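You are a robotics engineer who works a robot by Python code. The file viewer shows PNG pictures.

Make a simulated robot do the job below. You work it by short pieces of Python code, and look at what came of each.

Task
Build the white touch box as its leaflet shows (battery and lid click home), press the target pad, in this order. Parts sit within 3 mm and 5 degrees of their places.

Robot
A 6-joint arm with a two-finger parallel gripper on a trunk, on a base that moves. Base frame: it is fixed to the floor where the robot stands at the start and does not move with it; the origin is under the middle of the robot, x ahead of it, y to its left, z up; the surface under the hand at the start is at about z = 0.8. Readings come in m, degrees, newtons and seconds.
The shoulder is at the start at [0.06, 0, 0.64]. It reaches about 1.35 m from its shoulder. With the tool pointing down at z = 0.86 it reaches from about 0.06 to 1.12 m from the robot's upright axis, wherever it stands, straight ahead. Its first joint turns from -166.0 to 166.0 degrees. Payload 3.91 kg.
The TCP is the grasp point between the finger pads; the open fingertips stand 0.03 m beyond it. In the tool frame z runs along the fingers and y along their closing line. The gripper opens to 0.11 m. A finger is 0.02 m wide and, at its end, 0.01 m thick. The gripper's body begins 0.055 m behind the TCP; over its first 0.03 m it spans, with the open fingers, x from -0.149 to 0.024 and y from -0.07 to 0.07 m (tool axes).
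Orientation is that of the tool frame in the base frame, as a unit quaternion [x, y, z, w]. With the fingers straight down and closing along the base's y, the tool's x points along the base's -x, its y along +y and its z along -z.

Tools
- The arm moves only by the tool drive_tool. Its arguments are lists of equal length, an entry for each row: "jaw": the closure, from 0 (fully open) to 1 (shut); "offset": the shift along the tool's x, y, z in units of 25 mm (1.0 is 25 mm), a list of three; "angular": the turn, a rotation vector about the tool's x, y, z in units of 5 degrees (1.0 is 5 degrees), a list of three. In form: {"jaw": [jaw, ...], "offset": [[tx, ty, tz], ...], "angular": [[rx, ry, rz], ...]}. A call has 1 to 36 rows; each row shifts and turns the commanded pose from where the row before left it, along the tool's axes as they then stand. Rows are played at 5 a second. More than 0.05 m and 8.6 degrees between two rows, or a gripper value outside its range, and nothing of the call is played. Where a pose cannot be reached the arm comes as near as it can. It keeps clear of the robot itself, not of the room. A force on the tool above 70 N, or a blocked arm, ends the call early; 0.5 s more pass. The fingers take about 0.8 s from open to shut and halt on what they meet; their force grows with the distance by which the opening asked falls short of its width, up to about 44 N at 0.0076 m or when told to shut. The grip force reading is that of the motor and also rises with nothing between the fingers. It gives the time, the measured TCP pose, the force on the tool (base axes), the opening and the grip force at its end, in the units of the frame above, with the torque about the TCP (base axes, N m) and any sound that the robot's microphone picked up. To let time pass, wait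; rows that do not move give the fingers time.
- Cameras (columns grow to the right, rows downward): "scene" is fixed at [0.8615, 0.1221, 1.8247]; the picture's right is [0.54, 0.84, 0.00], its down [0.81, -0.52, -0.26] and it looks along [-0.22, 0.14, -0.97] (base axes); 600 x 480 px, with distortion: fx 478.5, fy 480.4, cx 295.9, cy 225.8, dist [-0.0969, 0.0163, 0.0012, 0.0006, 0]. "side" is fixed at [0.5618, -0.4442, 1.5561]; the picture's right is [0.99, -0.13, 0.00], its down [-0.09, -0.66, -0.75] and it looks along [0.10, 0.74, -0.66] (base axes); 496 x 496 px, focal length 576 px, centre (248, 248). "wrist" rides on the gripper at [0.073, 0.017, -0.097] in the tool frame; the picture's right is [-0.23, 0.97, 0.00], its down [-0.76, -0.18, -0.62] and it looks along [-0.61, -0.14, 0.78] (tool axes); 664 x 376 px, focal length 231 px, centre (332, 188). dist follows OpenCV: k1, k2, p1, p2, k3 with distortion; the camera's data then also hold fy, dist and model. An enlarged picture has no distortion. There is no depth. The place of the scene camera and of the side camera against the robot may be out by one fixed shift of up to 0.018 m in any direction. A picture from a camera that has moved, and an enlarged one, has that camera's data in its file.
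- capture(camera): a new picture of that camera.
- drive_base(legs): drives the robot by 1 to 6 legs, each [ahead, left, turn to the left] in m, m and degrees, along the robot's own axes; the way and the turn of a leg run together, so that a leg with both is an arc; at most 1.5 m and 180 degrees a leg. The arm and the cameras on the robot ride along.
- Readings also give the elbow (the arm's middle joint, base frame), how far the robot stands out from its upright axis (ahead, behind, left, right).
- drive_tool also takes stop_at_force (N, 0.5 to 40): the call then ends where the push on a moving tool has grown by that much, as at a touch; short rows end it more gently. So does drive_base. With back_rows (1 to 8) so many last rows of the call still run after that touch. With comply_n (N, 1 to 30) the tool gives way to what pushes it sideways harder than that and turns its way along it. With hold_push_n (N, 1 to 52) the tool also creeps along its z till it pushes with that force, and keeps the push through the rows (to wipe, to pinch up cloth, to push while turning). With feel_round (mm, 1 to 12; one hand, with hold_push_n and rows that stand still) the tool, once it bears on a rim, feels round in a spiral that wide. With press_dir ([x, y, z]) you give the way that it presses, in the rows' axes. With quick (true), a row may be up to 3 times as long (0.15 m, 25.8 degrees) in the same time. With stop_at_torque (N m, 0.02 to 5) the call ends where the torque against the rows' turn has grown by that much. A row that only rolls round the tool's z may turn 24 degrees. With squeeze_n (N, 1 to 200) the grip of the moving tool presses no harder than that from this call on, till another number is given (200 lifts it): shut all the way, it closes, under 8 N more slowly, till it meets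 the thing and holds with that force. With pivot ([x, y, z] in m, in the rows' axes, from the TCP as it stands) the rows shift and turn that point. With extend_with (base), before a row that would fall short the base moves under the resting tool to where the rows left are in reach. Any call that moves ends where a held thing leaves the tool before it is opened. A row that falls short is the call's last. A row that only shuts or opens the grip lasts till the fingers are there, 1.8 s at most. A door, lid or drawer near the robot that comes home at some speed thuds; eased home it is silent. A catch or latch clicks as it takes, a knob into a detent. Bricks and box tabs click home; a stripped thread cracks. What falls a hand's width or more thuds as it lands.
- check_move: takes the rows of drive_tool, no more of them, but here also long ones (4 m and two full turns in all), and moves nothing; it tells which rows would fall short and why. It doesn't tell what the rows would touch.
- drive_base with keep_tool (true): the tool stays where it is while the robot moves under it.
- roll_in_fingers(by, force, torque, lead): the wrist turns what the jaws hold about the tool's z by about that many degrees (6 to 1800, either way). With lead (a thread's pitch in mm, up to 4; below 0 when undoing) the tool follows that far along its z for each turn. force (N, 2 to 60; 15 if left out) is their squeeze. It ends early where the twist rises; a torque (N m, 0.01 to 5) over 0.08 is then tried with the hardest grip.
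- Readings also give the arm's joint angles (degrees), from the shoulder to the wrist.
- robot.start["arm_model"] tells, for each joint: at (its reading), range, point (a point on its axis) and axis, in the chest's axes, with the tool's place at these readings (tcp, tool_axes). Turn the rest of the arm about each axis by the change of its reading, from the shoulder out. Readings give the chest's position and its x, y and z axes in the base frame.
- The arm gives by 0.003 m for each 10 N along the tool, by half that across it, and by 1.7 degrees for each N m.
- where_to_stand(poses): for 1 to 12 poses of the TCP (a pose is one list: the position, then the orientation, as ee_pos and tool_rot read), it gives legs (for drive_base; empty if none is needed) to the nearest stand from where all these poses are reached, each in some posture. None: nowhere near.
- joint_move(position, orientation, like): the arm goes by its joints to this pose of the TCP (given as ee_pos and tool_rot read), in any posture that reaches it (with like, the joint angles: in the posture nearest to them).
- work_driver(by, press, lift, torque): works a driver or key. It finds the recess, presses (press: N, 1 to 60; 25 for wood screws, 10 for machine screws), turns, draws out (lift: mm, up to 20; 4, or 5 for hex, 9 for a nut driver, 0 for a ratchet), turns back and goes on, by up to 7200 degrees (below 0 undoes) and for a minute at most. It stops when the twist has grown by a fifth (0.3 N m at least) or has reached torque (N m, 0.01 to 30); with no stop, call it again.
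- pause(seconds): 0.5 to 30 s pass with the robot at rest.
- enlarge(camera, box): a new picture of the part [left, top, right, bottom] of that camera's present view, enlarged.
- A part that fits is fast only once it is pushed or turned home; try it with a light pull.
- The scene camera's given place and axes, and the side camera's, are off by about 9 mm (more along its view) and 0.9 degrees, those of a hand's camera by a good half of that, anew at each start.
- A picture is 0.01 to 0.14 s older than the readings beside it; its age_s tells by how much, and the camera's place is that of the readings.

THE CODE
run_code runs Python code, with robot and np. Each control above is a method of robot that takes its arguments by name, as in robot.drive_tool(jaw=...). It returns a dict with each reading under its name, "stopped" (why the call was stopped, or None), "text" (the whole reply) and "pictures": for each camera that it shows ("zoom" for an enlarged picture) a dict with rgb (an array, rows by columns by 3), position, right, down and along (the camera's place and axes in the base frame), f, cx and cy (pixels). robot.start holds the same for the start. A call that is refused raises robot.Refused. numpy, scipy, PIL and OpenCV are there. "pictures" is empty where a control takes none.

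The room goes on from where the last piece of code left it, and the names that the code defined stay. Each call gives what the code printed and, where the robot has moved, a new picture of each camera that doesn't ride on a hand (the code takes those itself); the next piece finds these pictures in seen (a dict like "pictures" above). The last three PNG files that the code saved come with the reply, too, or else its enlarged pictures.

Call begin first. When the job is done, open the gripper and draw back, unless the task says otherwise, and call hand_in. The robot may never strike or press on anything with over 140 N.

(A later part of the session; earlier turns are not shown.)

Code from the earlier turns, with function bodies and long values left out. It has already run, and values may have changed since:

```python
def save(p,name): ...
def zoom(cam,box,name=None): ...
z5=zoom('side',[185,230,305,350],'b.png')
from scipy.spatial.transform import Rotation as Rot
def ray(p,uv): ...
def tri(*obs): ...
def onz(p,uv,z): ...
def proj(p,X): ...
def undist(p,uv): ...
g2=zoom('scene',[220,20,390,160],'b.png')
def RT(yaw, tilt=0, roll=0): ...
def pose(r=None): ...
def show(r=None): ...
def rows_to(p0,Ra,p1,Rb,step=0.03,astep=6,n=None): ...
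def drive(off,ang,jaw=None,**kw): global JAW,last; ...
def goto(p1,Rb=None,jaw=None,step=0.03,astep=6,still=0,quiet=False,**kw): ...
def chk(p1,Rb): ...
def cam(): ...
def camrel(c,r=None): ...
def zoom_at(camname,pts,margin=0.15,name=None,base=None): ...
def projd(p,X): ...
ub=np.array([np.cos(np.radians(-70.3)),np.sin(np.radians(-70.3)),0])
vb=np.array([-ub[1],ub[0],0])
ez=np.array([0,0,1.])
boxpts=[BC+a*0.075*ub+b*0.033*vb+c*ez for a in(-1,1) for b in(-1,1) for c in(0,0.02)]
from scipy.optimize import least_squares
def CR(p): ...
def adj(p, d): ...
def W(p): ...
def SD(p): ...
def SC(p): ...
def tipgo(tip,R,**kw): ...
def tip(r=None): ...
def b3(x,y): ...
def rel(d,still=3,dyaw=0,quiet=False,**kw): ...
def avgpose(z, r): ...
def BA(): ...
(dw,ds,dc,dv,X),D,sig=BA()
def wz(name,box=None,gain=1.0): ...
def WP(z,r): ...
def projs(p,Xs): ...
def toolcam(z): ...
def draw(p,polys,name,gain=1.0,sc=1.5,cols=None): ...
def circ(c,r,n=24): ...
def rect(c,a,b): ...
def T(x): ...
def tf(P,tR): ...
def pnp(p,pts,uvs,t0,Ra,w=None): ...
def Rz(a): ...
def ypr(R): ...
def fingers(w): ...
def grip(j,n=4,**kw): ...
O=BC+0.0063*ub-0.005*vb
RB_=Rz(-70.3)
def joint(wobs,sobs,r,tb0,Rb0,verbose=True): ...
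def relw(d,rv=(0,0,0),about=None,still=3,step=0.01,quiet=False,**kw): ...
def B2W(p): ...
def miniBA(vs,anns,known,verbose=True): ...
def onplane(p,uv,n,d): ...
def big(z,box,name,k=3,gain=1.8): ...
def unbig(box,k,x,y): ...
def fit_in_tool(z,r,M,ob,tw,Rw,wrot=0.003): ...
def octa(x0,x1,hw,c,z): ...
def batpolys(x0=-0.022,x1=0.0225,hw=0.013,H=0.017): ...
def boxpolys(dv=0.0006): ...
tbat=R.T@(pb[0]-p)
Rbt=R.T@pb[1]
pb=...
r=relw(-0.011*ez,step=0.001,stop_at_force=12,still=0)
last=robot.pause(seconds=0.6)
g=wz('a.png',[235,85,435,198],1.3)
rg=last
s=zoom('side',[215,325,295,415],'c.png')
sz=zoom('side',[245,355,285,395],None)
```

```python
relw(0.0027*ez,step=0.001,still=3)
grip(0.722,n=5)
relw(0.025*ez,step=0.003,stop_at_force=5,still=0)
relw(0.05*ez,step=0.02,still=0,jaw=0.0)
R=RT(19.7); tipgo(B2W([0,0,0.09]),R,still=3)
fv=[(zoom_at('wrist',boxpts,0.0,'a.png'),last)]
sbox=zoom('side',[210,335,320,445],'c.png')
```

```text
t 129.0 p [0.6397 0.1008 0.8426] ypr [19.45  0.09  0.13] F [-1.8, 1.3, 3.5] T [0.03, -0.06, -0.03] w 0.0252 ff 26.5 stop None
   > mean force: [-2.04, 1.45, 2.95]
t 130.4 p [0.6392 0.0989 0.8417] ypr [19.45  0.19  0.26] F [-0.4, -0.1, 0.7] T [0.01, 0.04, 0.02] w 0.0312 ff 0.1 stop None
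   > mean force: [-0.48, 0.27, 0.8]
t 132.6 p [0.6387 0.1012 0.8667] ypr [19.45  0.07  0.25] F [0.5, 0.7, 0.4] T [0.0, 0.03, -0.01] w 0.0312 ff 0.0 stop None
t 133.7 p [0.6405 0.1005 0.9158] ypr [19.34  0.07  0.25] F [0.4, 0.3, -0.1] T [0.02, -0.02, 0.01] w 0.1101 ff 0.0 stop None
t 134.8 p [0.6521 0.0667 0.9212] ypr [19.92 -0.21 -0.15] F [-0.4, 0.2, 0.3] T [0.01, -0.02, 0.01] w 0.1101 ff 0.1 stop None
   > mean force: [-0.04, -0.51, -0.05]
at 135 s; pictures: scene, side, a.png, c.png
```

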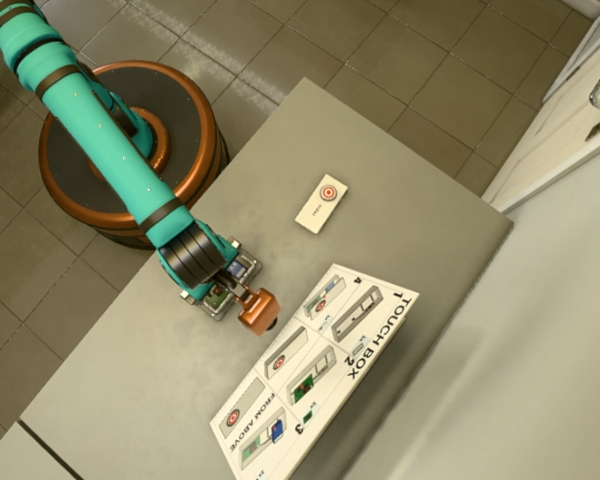

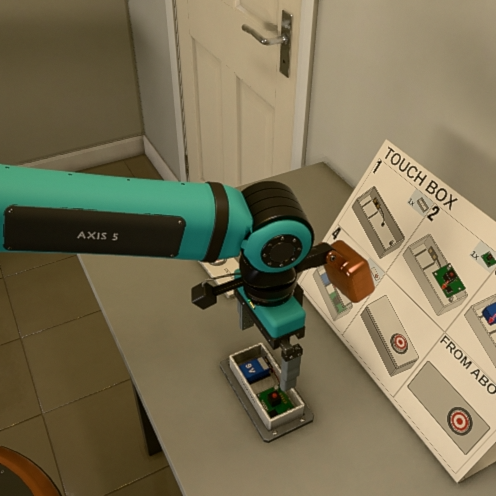

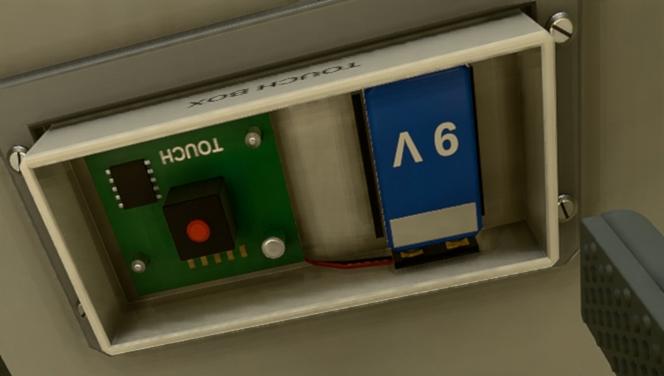

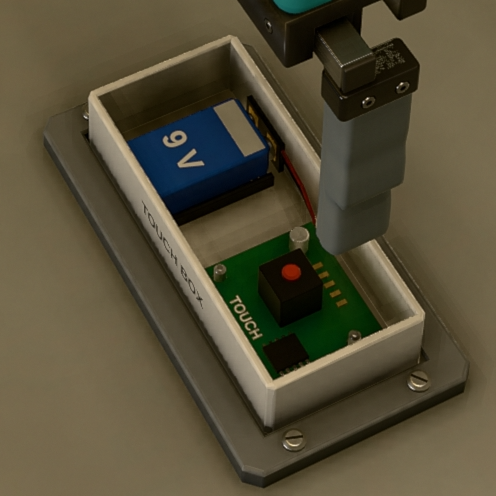

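```python
an=[dict(S1=(562,25),S3=(17,157),a=(476,203),b=(478,229),c=(394,247),d=(390,220),p1=(252,140),p2=(137,268),rb=(198,230),cap=(273,247),v0=(403,131),k2=(303,261)),
    dict(S3=(293,438),S4=(419,379),a=(214,108),b=(235,100),c=(265,146),d=(244,156),p1=(219,269),p2=(354,336),rb=(290,271),cap=(299,235))]
an[0].pop('v0');an[0].pop('k2')
P,Cf=miniBA([fv[0],SD(sbox)],an,{k:X[k] for k in('S1','S3','S4')})
for k in P: print(k,((P[k]-O)@RB_*1000).round(1))
Lc=np.mean([X[k] for k in('L1','L2','L3','L4')],0); d=X['L1']+X['L2']-X['L3']-X['L4']; lyaw=np.degrees(np.arctan2(d[1],d[0])); print(Lc,lyaw)
Rl=Rz(lyaw); print([((X[k]-Lc)@Rl*1000).round(1) for k in('L1','L2','L3','L4','LT')])
lidp=[Lc+Rl@[a*0.067,b*0.031,c] for a in(-1,1) for b in(-1,1) for c in(-0.012,0.002)]
lv=[]
tipgo([0.62,0.30,0.93],RT(19.7),quiet=True)
for yaw in [23,68,lyaw]:
    R=RT(yaw); tipgo(np.array([Lc[0],Lc[1],0.895])+R[:,0]*(0.0 if yaw<30 else 0.02),R,astep=8,still=2)
    lv.append((zoom_at('wrist',lidp,0.02,'lid%d.png'%len(lv)),last))
```

```text
rms 0.6215366642006758 max 1.8471494252044611
a [-46.   11.9  20.8]
b [-46.1  19.9  20. ]
c [-22.9  19.   21.9]
cap [10.2 13.9 15.9]
d [-23.   11.2  21.4]
p1 [  8.5 -15.1  14.1]
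p2 [50.6 12.  13.4]
rb [26.9  0.7 26.1]
[0.6195 0.3361 0.8123] 113.49196796358626
[array([64.2, 27.8,  0.1]), array([ 64.4, -27.8,  -0.5]), array([-64.6, -28. ,   0.5]), array([-64. ,  28. ,  -0.2]), array([27.6,  0.2,  8.7])]
t 138.3 p [0.6194 0.3353 0.9238] ypr [22.84  0.05 -0.22] F [-0.1, 0.4, 0.9] T [-0.01, 0.0, 0.0] w 0.1101 ff 0.0 stop None
   > mean force: [0.25, 0.18, 0.09]
t 140.1 p [0.6128 0.3189 0.9245] ypr [67.98 -0.03  0.25] F [-0.3, -0.4, -0.2] T [0.02, 0.02, -0.01] w 0.1101 ff 0.0 stop None
   > mean force: [-0.47, -0.01, -0.08]
t 141.8 p [0.6272 0.3197 0.9247] ypr [113.26   0.03  -0.16] F [0.2, -0.7, 0.7] T [-0.01, -0.01, -0.01] w 0.1101 ff 0.0 stop None
   > mean force: [0.0, 0.29, -0.44]
at 142 s; pictures: scene, side, lid0.png, lid1.png, lid2.png
```

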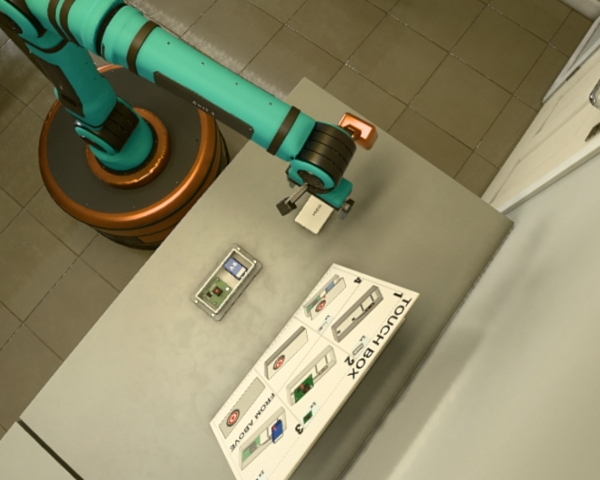

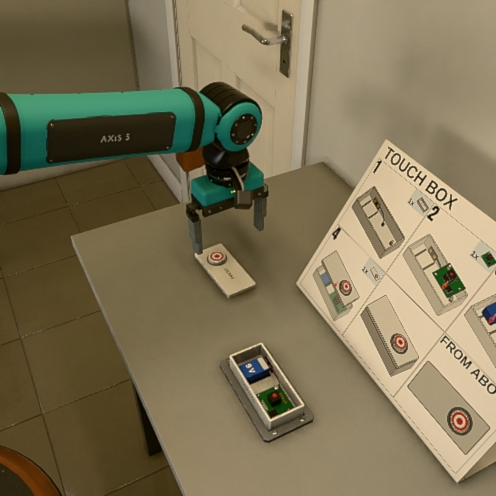

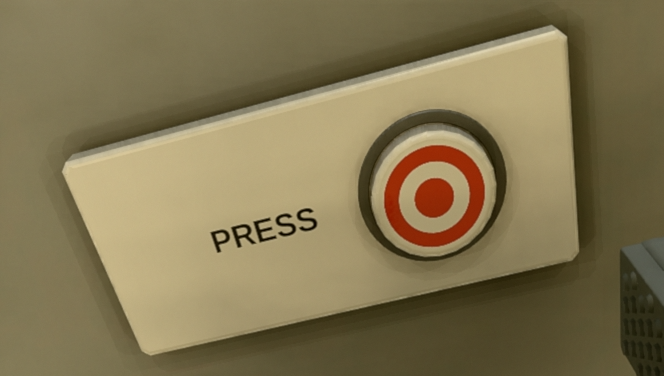

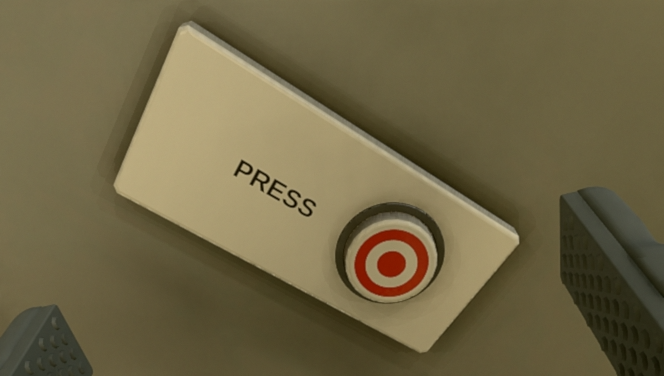

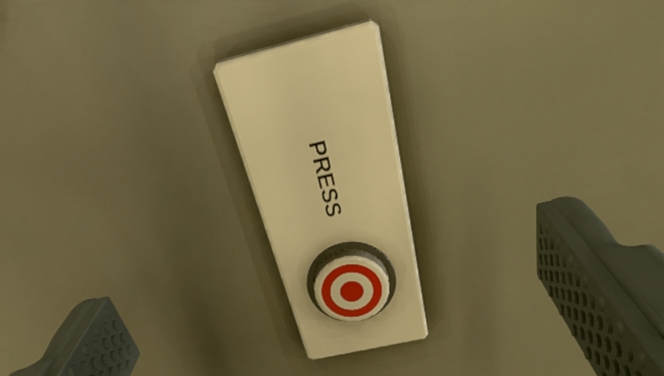

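```python
tipgo([Lc[0],Lc[1],0.90],RT(20),astep=8,quiet=True)
R=RT(lyaw-180); tipgo(np.array([Lc[0],Lc[1],0.895])+R[:,0]*0.02,R,astep=8,still=2)
lv.append((zoom_at('wrist',lidp,0.02,'lid3.png'),last))
big(z5,[150,190,310,300],'a.png',k=5,gain=1.5)
big(lv[0][0],[440,10,600,130],'b.png',k=5,gain=1.5)
```

```text
t 147.4 p [0.6122 0.3558 0.9264] ypr [-66.49   0.19  -0.13] F [0.4, -0.4, 0.1] T [-0.01, 0.03, 0.02] w 0.1101 ff 0.1 stop None
   > mean force: [0.02, 0.03, -0.12]
at 147 s; pictures: scene, side, lid3.png, a.png, b.png
```

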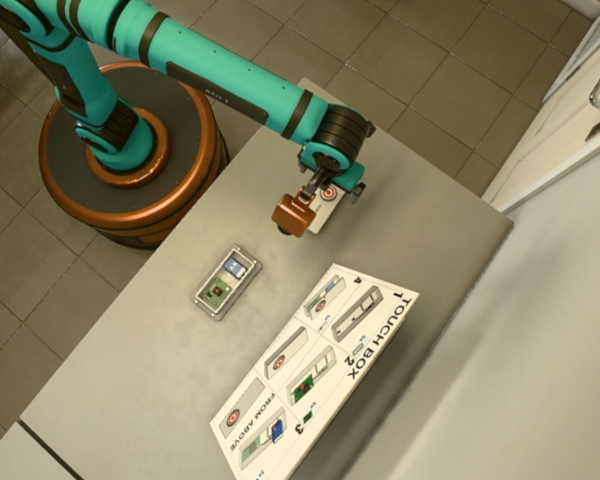

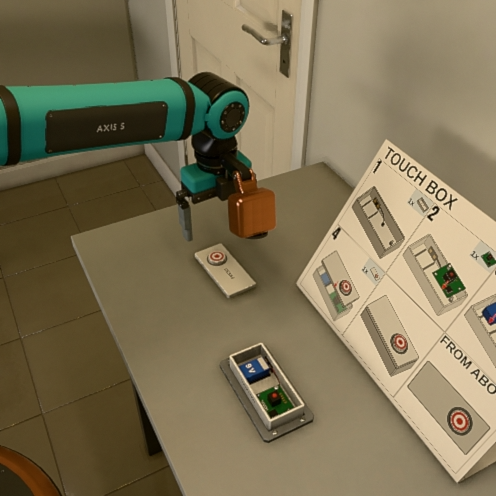

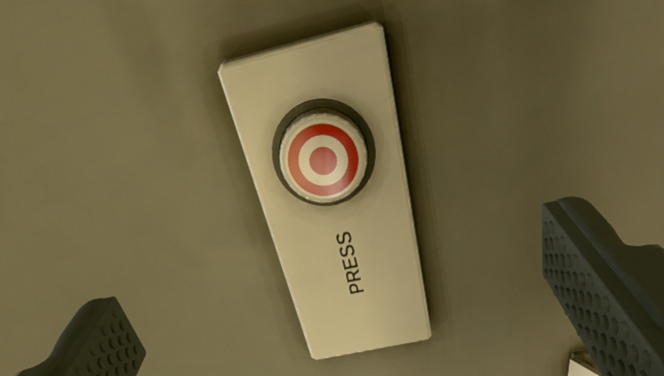

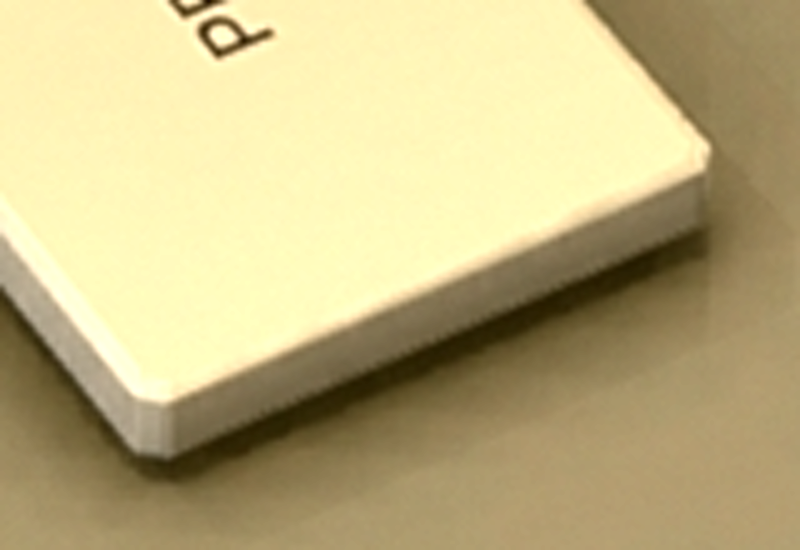

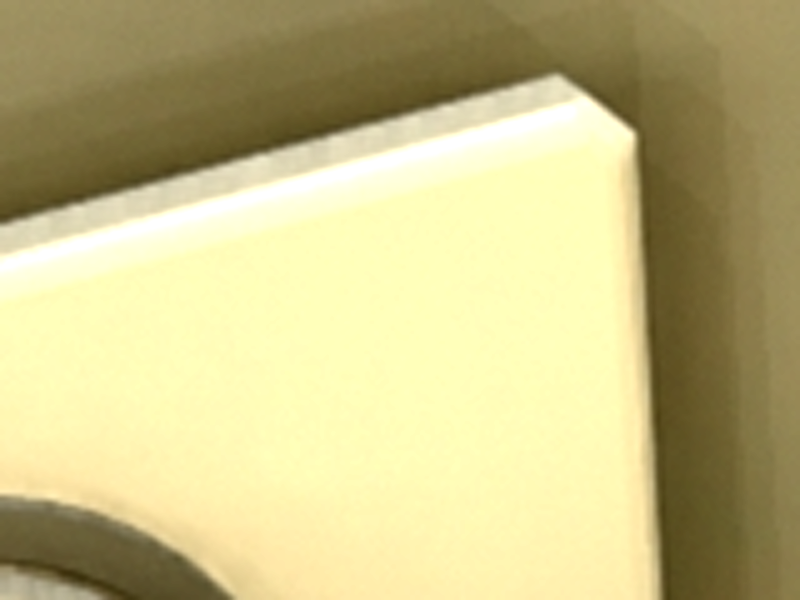

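```python
an=[dict(L1=(561.5,33.5),L2=(576.5,257),L3=(147,353),L4=(65,167),LT=(434,197.5)),
dict(L4=(185,26),L1=(518.5,239),L2=(422,352),L3=(115,188),LT=(391,264)),
dict(L4=(376,24),L3=(216,66),L2=(310,358),L1=(427,336),LT=(351,291)),
dict(L1=(220,67),L2=(380,25),L3=(430,338),L4=(314,359),LT=(323,161))]
PL,Cl=miniBA(lv,an,{})
Lc=np.mean([PL[k] for k in('L1','L2','L3','L4')],0); d=PL['L1']+PL['L2']-PL['L3']-PL['L4']; lyaw=np.degrees(np.arctan2(d[1],d[0])); print(Lc,lyaw)
Rl=Rz(lyaw); print([((PL[k]-Lc)@Rl*1000).round(1) for k in('L1','L2','L3','L4','LT')])
tipgo([Lc[0],Lc[1],0.826],RT(lyaw-180),jaw=0.32,step=0.015,still=5); print(tip())
g=wz('a.png',[170,10,500,197],1.0); rg=last
```

```text
rms 0.42027892391445265 max 1.1358659427086195
[0.6199 0.3365 0.8133] 113.30799510639797
[array([63.4, 27.9, -0.8]), array([ 63.5, -27.9,  -0.2]), array([-63.5, -27.7,   0.4]), array([-63.3,  27.7,   0.7]), array([27.5,  0. ,  7.7])]
t 149.5 p [0.6189 0.3362 0.8548] ypr [-66.49  -0.1    0.06] F [-1.1, -0.6, -0.3] T [-0.02, 0.02, 0.0] w 0.0749 ff 0.2 stop None
   > mean force: [0.1, -0.05, -0.15]
[0.619  0.3362 0.8248]
at 150 s; pictures: scene, side, a.png
```

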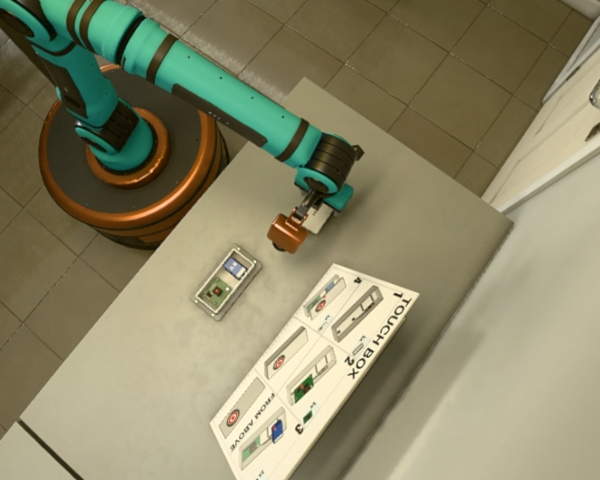

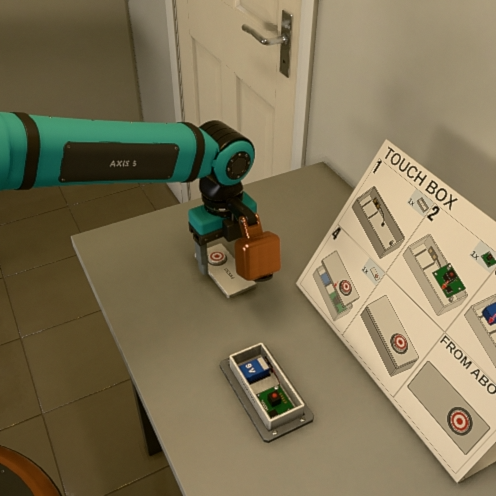

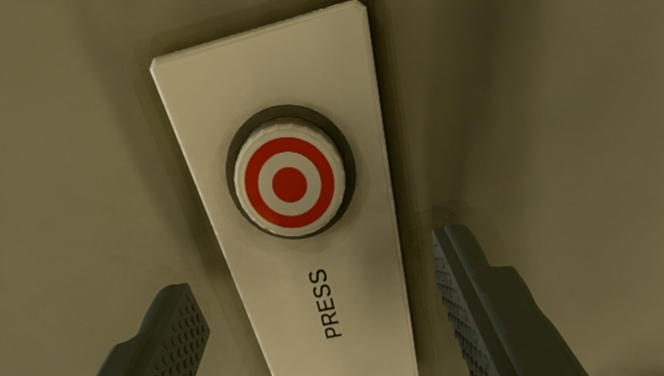

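```python
LM=dict(L1=[.0636,.0278,0],L2=[.0636,-.0278,0],L3=[-.0636,-.0278,0],L4=[-.0636,.0278,0],LT=[.0277,0,.0082])
t,Rt,tc=fit_in_tool(g,rg,LM,dict(L1=(152,64),L2=(363,4),LT=(289.5,184.5)),Lc,Rl)
def lidpolys(): return [octa(-.0644,.0644,.0285,.0015,0),octa(-.0644,.0644,.0285,.0015,-0.007),circ(LM['LT'],.0115),circ([.0277,0,.001],.0175)]
draw(tc,fingers(0.0749)+[tf(P_,(t,Rt)) for P_ in lidpolys()],'a.png',1.5)
p,R=pose()
relw(R@np.array([t[0]+0.002,t[1],0])-0.004*ez,rv=(0,0,-0.2),still=2)
relw(-(t[2]-0.03+0.0055-0.004)*ez,step=0.003,stop_at_force=4,still=3); print(tip())
s=zoom('side',[180,235,240,295],'c.png')
g=wz('b.png',[170,0,520,198],1.0); rg=last
```

```text
in tool [ 1.62 -0.18 42.66] rms 0.53 world [0.6182 0.3376 0.8121] [113.23   0.    -0.  ] tool [-66.49  -0.1    0.06]
t 150.2 p [0.6187 0.339  0.8506] ypr [-66.9   -0.1    0.06] F [0.2, -0.5, 0.7] T [0.0, 0.01, -0.05] w 0.0749 ff 0.0 stop None
   > mean force: [-0.12, 0.38, 0.02]
t 152.0 p [0.6173 0.3387 0.8364] ypr [-67.    -0.1    0.06] F [0.2, -0.3, 1.2] T [0.0, -0.03, 0.02] w 0.0749 ff 0.0 stop None
   > mean force: [0.3, -0.04, -0.08]
[0.6174 0.3387 0.8064]
at 152 s; pictures: scene, side, a.png, c.png, b.png
```

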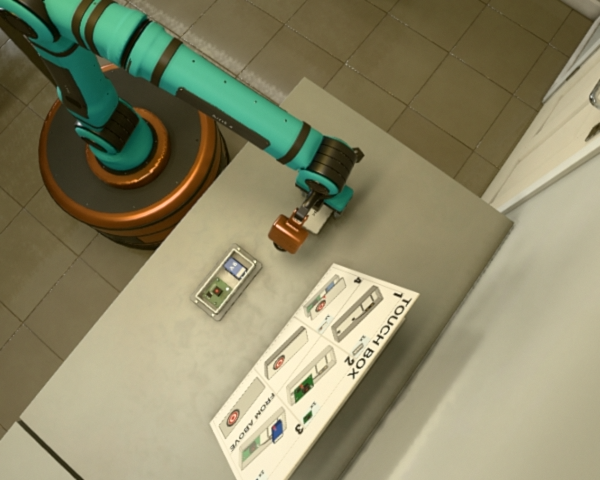

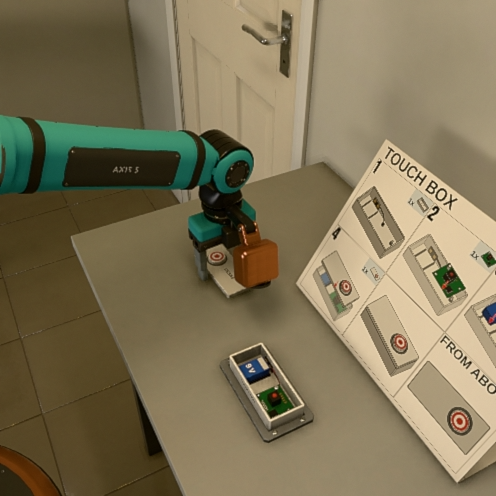

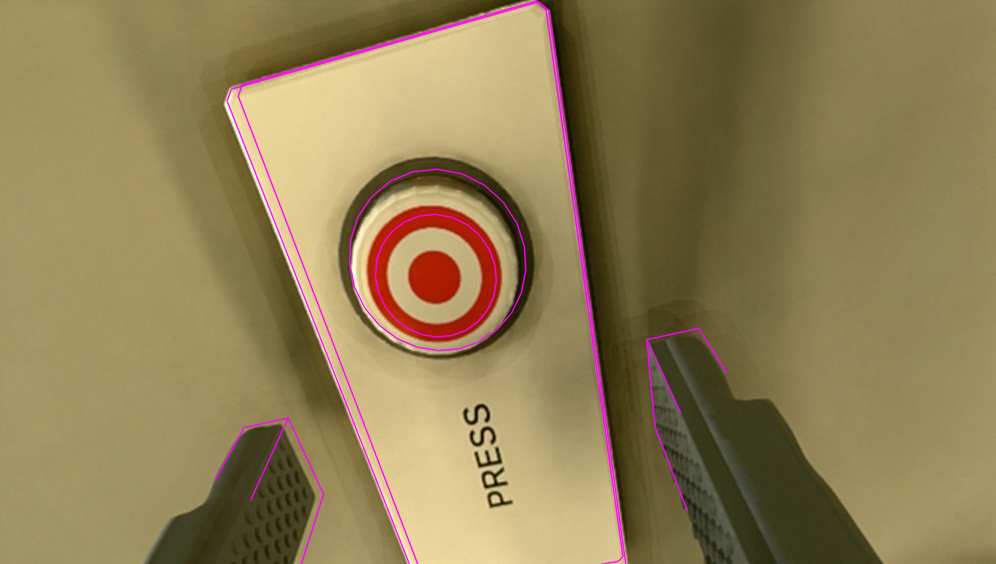

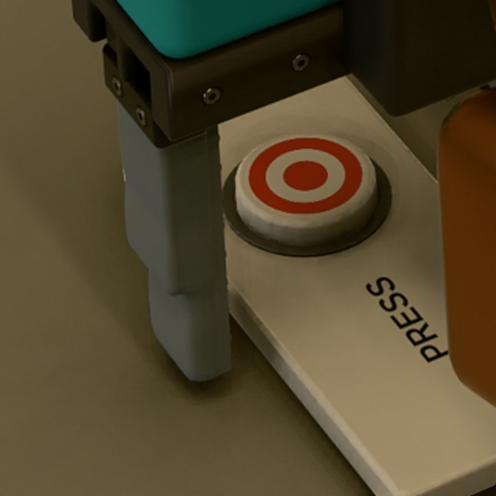

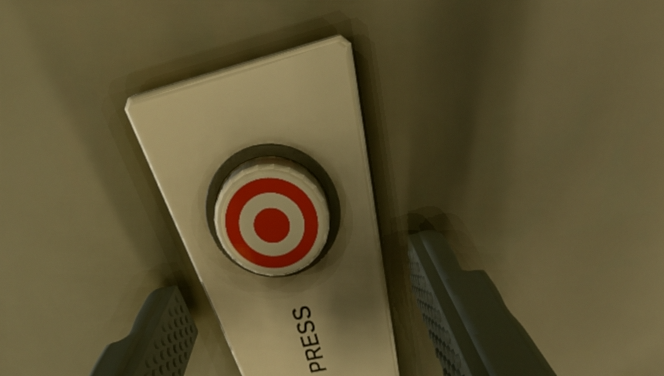

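```python
t,Rt,tc=fit_in_tool(g,rg,LM,dict(L1=(127,102),L2=(345,38.5),LT=(271.5,225.5)),Lc,Rl)
grip(1.0,n=8,squeeze_n=30)
s=zoom('side',[185,250,235,300],None); big(s,[0,0,496,496],'c.png',k=1.5,gain=1.8)
```

```text
in tool [-1.24 -0.24 25.39] rms 0.41 world [0.6176 0.3374 0.811 ] [113.31   0.02  -0.01] tool [-67.    -0.1    0.06]
t 154.4 p [0.6188 0.3395 0.8386] ypr [-67.    -0.03   0.16] F [0.5, -1.1, 1.4] T [0.02, -0.03, -0.05] w 0.0568 ff 28.5 stop None
   > mean force: [0.11, -0.14, 1.09]
at 154 s; pictures: scene, side, c.png
```

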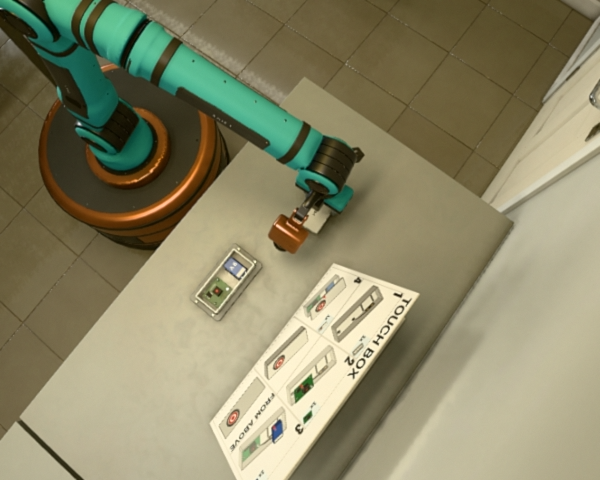

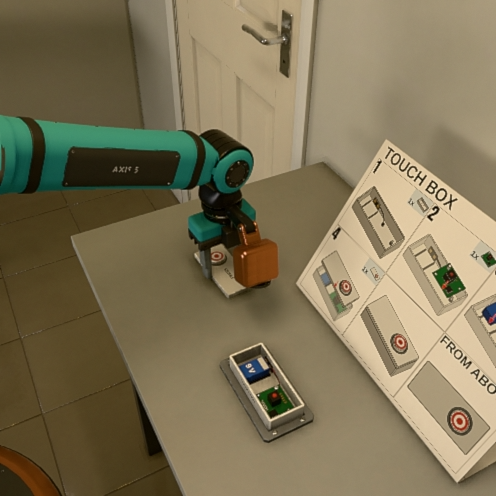

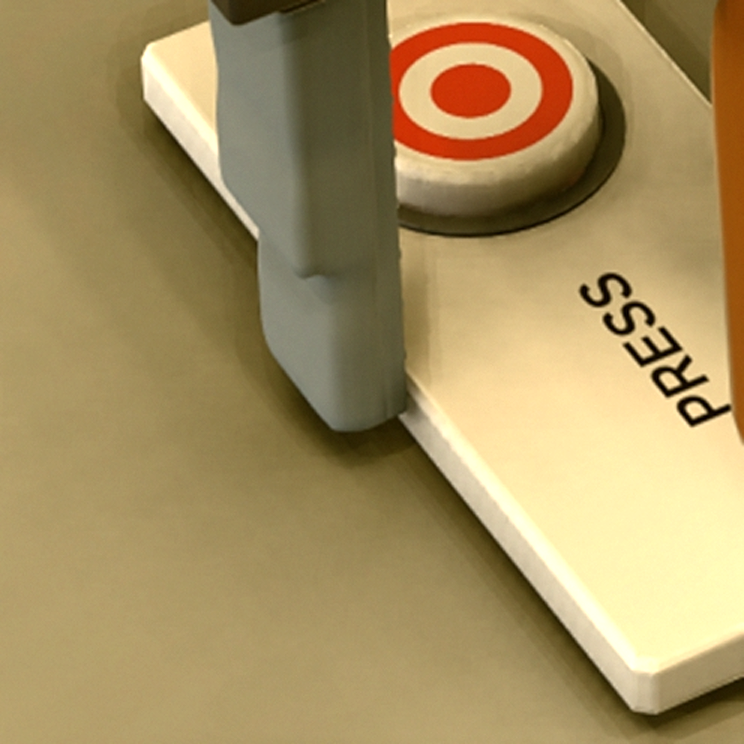

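```python
relw(0.01*ez,step=0.003,still=0)
relw(0.075*ez,step=0.015,still=2)
g=wz('b.png',[170,0,520,198],1.0); rg=last
tipgo([0.60,0.20,0.895],RT(-60),step=0.02,quiet=True)
tipgo([0.62,0.14,0.895],RT(109.7),astep=6,quiet=True)
tipgo(B2W([0,0.0005,0.075]),RT(109.7),step=0.015,quiet=True)
tipgo(B2W([0,0.0005,0.048]),RT(109.7),step=0.008,still=3)
g=wz('a.png',[170,0,520,198],1.0); rg=last
s=zoom('side',[210,330,320,445],'c.png')
```

```text
t 155.6 p [0.619  0.3382 0.8462] ypr [-67.    -0.03   0.16] F [-0.1, 0.2, -0.2] T [-0.03, 0.02, 0.0] w 0.0568 ff 29.2 stop None
t 157.1 p [0.6179 0.3394 0.9206] ypr [-67.    -0.03   0.16] F [0.5, 0.1, -0.8] T [0.0, -0.02, -0.01] w 0.0568 ff 28.8 stop None
   > mean force: [-0.4, 0.22, 0.21]
t 169.3 p [0.6527 0.0693 0.8757] ypr [109.63  -0.1   -0.35] F [-0.7, -0.9, 0.4] T [0.01, -0.02, -0.05] w 0.0568 ff 29.3 stop None
   > mean force: [-0.08, 0.16, -0.71]
at 169 s; pictures: scene, side, b.png, a.png, c.png
```

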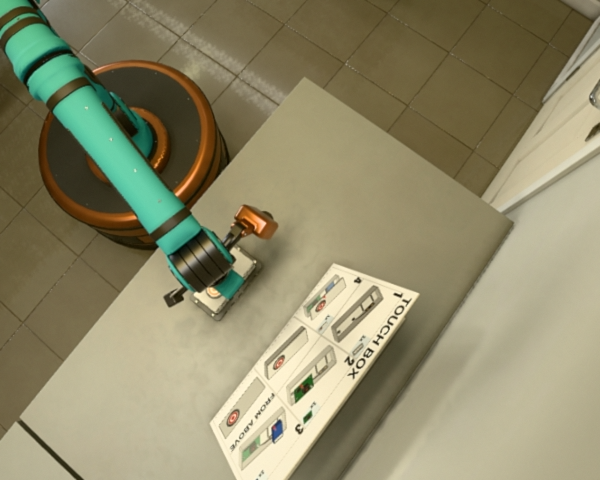

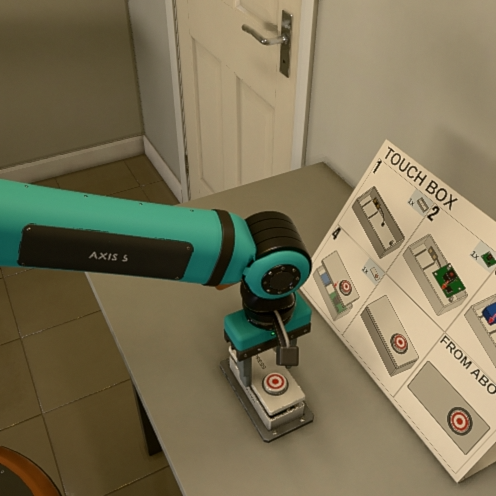

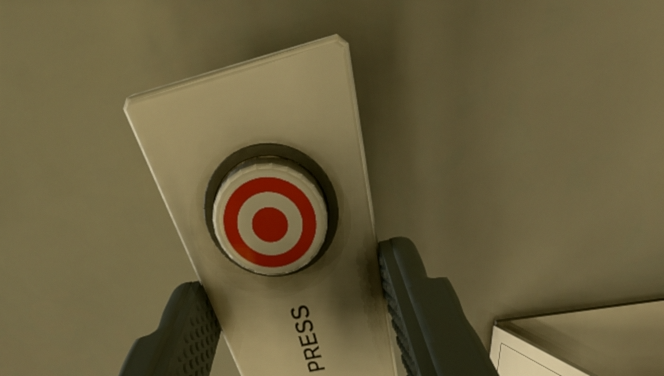

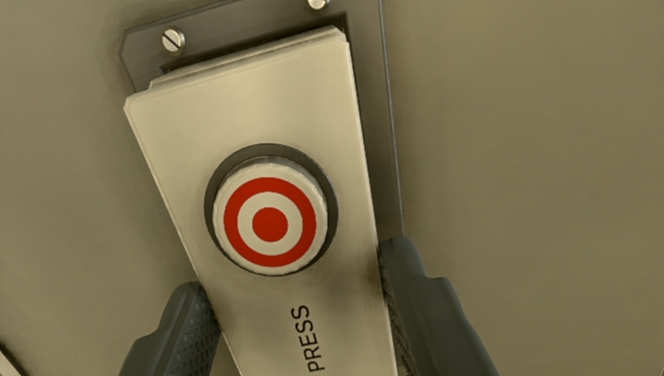

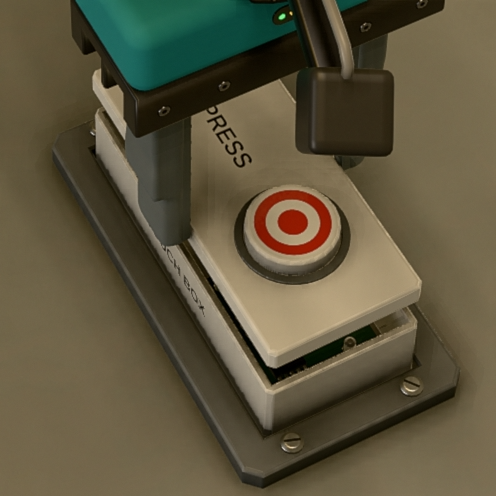

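```python
relw(-0.007*ez,step=0.002,stop_at_force=3,still=3)
def lidviews():
    global g,rg,g2,sA,sB
    g=zoom('wrist',[222,0,372,85]); rg=last
    sA=zoom('side',[255,385,315,445]); sB=zoom('side',[218,335,263,380])
    big(g,[0,0,664,376],'a.png',k=1.5,gain=1.2); big(sA,[0,0,496,496],'b.png',k=2,gain=1.5); big(sB,[0,0,496,496],'c.png',k=1.5,gain=1.5)
lidviews()
```

```text
t 170.9 p [0.654  0.069  0.8701] ypr [109.63  -0.1   -0.35] F [-0.2, 0.4, -0.7] T [0.05, 0.0, 0.0] w 0.0568 ff 29.2 stop None
   > mean force: [0.09, 0.06, -0.51]
at 171 s; pictures: scene, side, a.png, b.png, c.png
```

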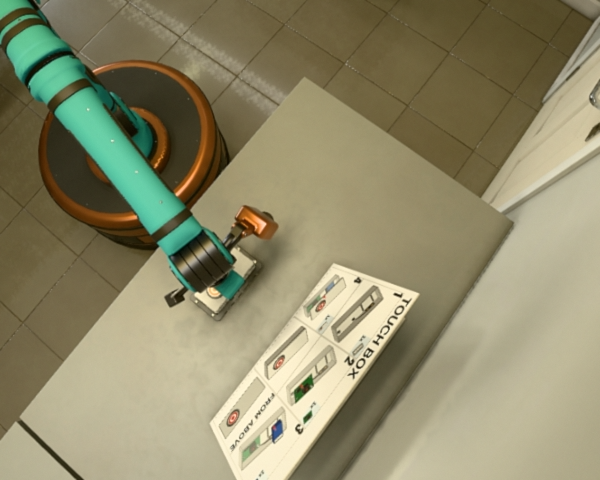

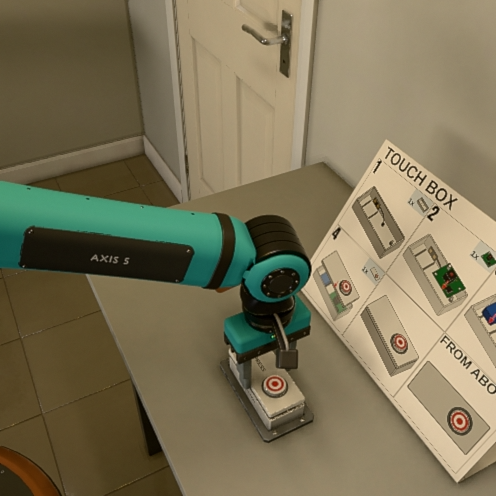

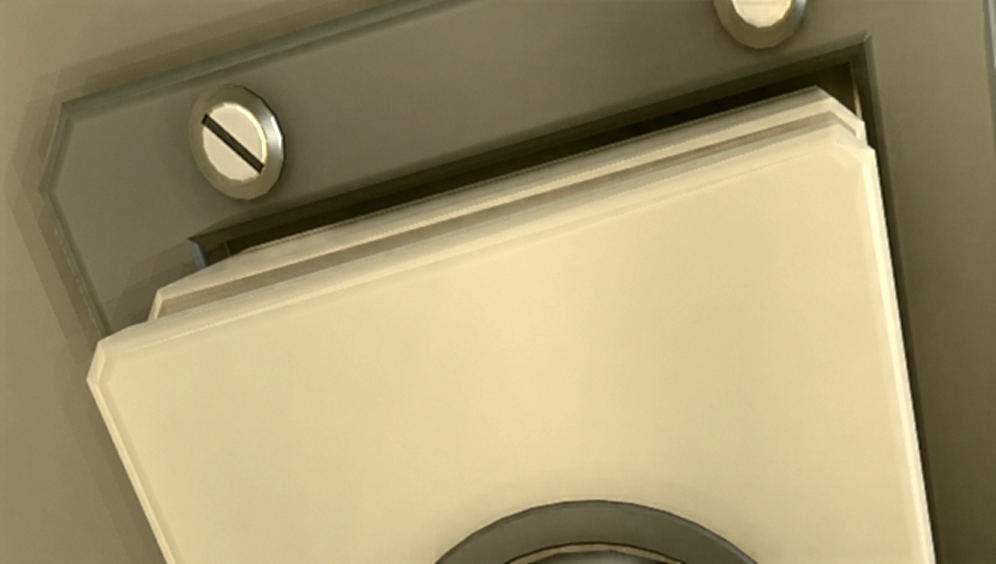

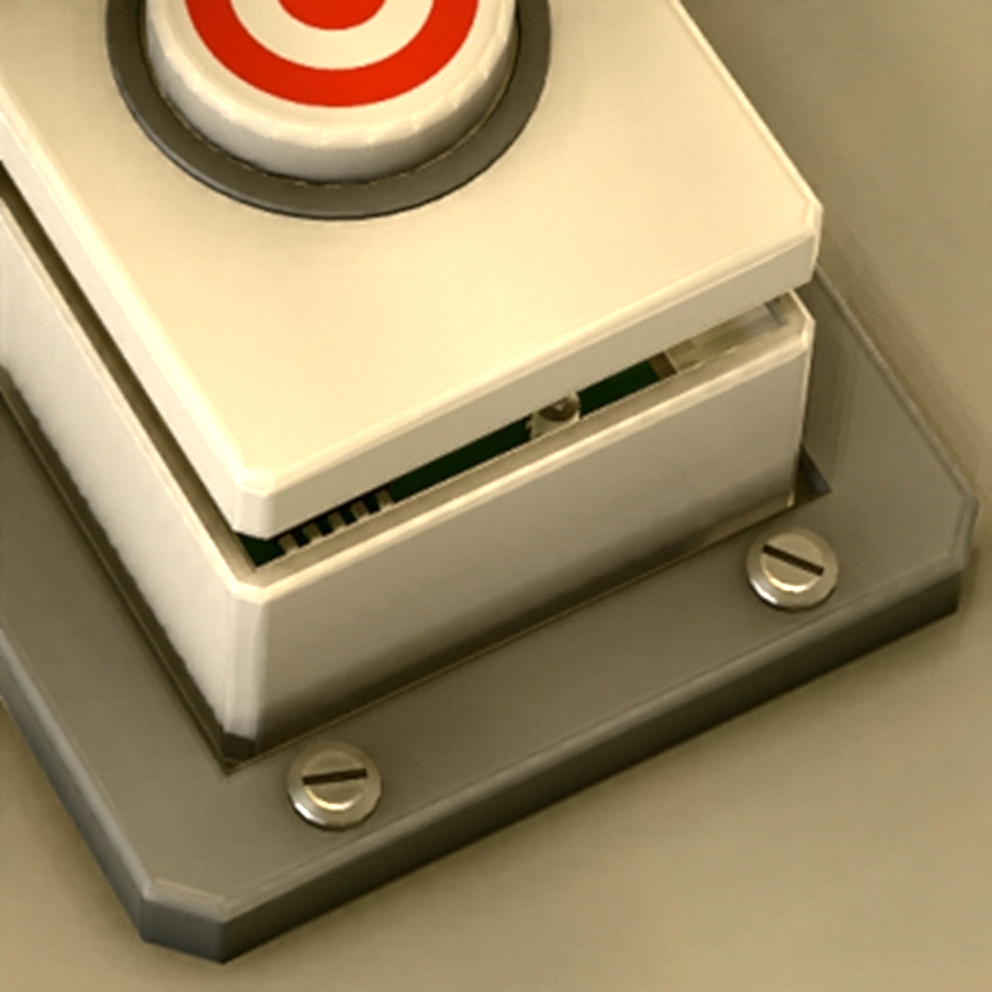

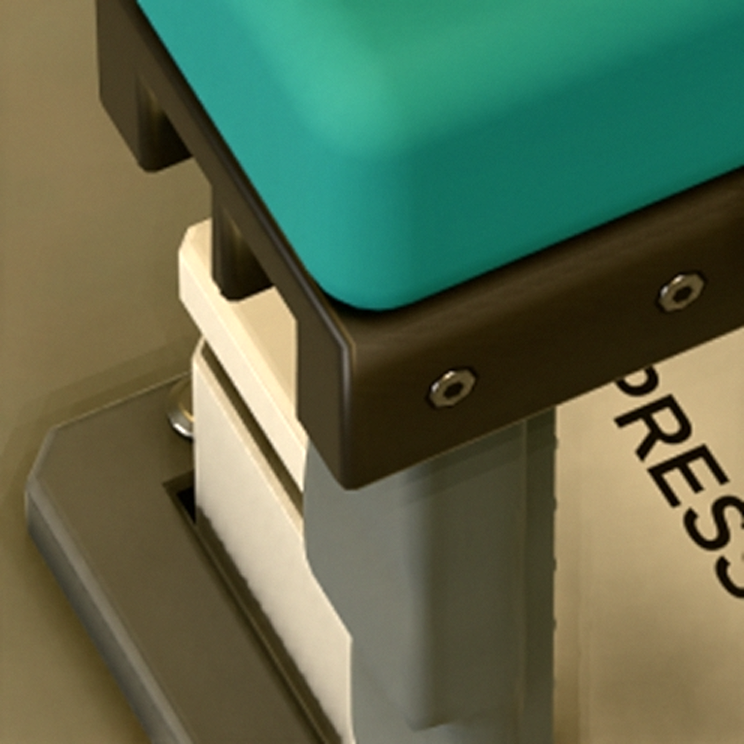

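```python
def ub_(k,x,y): return ((x+0.5)/k-0.5,(y+0.5)/k-0.5)
def lidfit(obs,r):
    # obs: (zoom, scale, part, su, sv, 'e'/'s', level, uv)
    p,R=pose(r)
    def f(x,det=False):
        bx=(O+RB_@np.r_[x[0:2],0],Rz(-70.3+np.degrees(x[2])))
        ld=(bx[0]+bx[1]@np.r_[x[3:5],0.0295+0.007+x[5]],bx[1]@Rot.from_rotvec(x[6:9]).as_matrix())
        hl,hw,ch,hs=0.0645+x[9],0.0285+x[10],0.002+x[11],0.007+x[12]; out=[]
        for z,k,part,su,sv,t,lev,uv in obs:
            q=W(adj(avgpose(z,r),x[13:19])) if z is g else SD(z)
            if part=='S': Pw=X[t]
            elif part=='T': Pw=tf(LM['LT'],ld)
            else:
                P=[su*(hl-(ch if t=='s' else 0)),sv*(hw-(ch if t=='e' else 0)),{'top':0,'bot':-hs,'rim':0.029}[lev]]
                Pw=tf(P,ld if part=='L' else bx)
            out+=list((proj(q,Pw)+(0 if z is g else x[19:21])-ub_(k,*uv))/(3 if part=='T' else 1))
        if det: return np.array(out)
        return np.r_[out,x[0:2]/0.001,x[2]/0.01,x[6:8]/0.007,x[9:13]/0.0007,x[13:16]/0.0012,x[16:19]/0.002,x[19:21]/2]
    s=least_squares(f,np.zeros(21),x_scale=np.r_[[0.001]*19,1,1],loss='soft_l1',f_scale=1.5); x=s.x
    sg=np.sqrt(np.diag(np.linalg.inv(s.jac.T@s.jac)))
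    print('res',f(x,True).round(1)); print('box',x[:2]*1000,np.degrees(x[2]),'dims',x[9:13]*1000)
    print('lid rel box mm',x[3:6]*1000,'rot deg',np.degrees(x[6:9]),'sig',sg[3:6]*1000,np.degrees(sg[6:9]))
    return x
obs=[(sA,2,'L',1,-1,'s','top',(237,487)),(sA,2,'L',1,-1,'e','top',(271,493)),(sA,2,'L',1,-1,'s','bot',(235,532)),(sA,2,'L',1,-1,'e','bot',(271,539)),
(sA,2,'B',1,-1,'s','rim',(231,596)),(sA,2,'B',1,-1,'e','rim',(264,603)),
(sA,2,'L',1,1,'e','top',(817,235)),(sA,2,'L',1,1,'s','top',(823,207)),(sA,2,'L',1,1,'e','bot',(811,281)),(sA,2,'B',1,1,'e','rim',(809,348)),(sA,2,'B',1,1,'s','rim',(815,320)),
(sA,2,'S',0,0,'S3',0,(335,777)),(sA,2,'S',0,0,'S4',0,(794,560)),
(sB,1.5,'L',-1,-1,'s','top',(180,255)),(sB,1.5,'L',-1,-1,'e','top',(188,229)),(sB,1.5,'L',-1,-1,'s','bot',(180,298)),(sB,1.5,'B',-1,-1,'s','rim',(193,360)),
(g,1.5,'L',1,1,'e','top',(100,341)),(g,1.5,'L',1,1,'s','top',(87,380)),(g,1.5,'L',1,-1,'e','top',(838,124)),(g,1.5,'L',1,-1,'s','top',(875,150)),
(g,1.5,'B',1,1,'e','rim',(158,289)),(g,1.5,'B',1,-1,'e','rim',(818,86)),(g,1.5,'B',1,-1,'s','rim',(862,122)),(g,1.5,'S',0,0,'S4',0,(233,143))]
x=lidfit(obs,rg)
```

```text
res [-0.2 -0.7 -0.2  0.8 -0.1 -1.  -1.2  0.1  1.3 -0.9  1.6  0.2 -0.7  0.3  0.2  0.1 -0.1 -0.3 -0.1  0.8  0.8  0.7 -0.3 -0.4 -0.2 -0.  -0.9 -0.9  0.5
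  0.2  0.3  0.9 -0.6  0.5 -0.2 -0.4  0.1  0.3 -0.4 -1.1 -0.7  0.6 -0.3 -0.2  7.3  6.1 -0.1 -0.4  0.3 -0.4]
box [-0.6865  0.5765] -0.057978881569425225 dims [ 0.7093  0.5303  0.0956 -0.197 ]
lid rel box mm [-1.1875 -0.0807  7.6741] rot deg [0.2036 0.1125 0.433 ] sig [0.0865 0.1111 0.2265] [0.2376 0.1512 0.0929]
at 171 s; pictures: none, as the robot has not moved
```

```python
relw(0.0012*ub+0.0001*vb-0.0015*ez,rv=(0,0,-0.43),still=4)
lidviews()
```

```text
t 172.0 p [0.6541 0.0686 0.8695] ypr [109.63  -0.1   -0.35] F [0.0, 0.5, -0.2] T [-0.01, 0.04, 0.02] w 0.0568 ff 28.8 stop None
   > mean force: [-0.16, 0.31, -0.5]
at 172 s; pictures: scene, side, a.png, b.png, c.png
```

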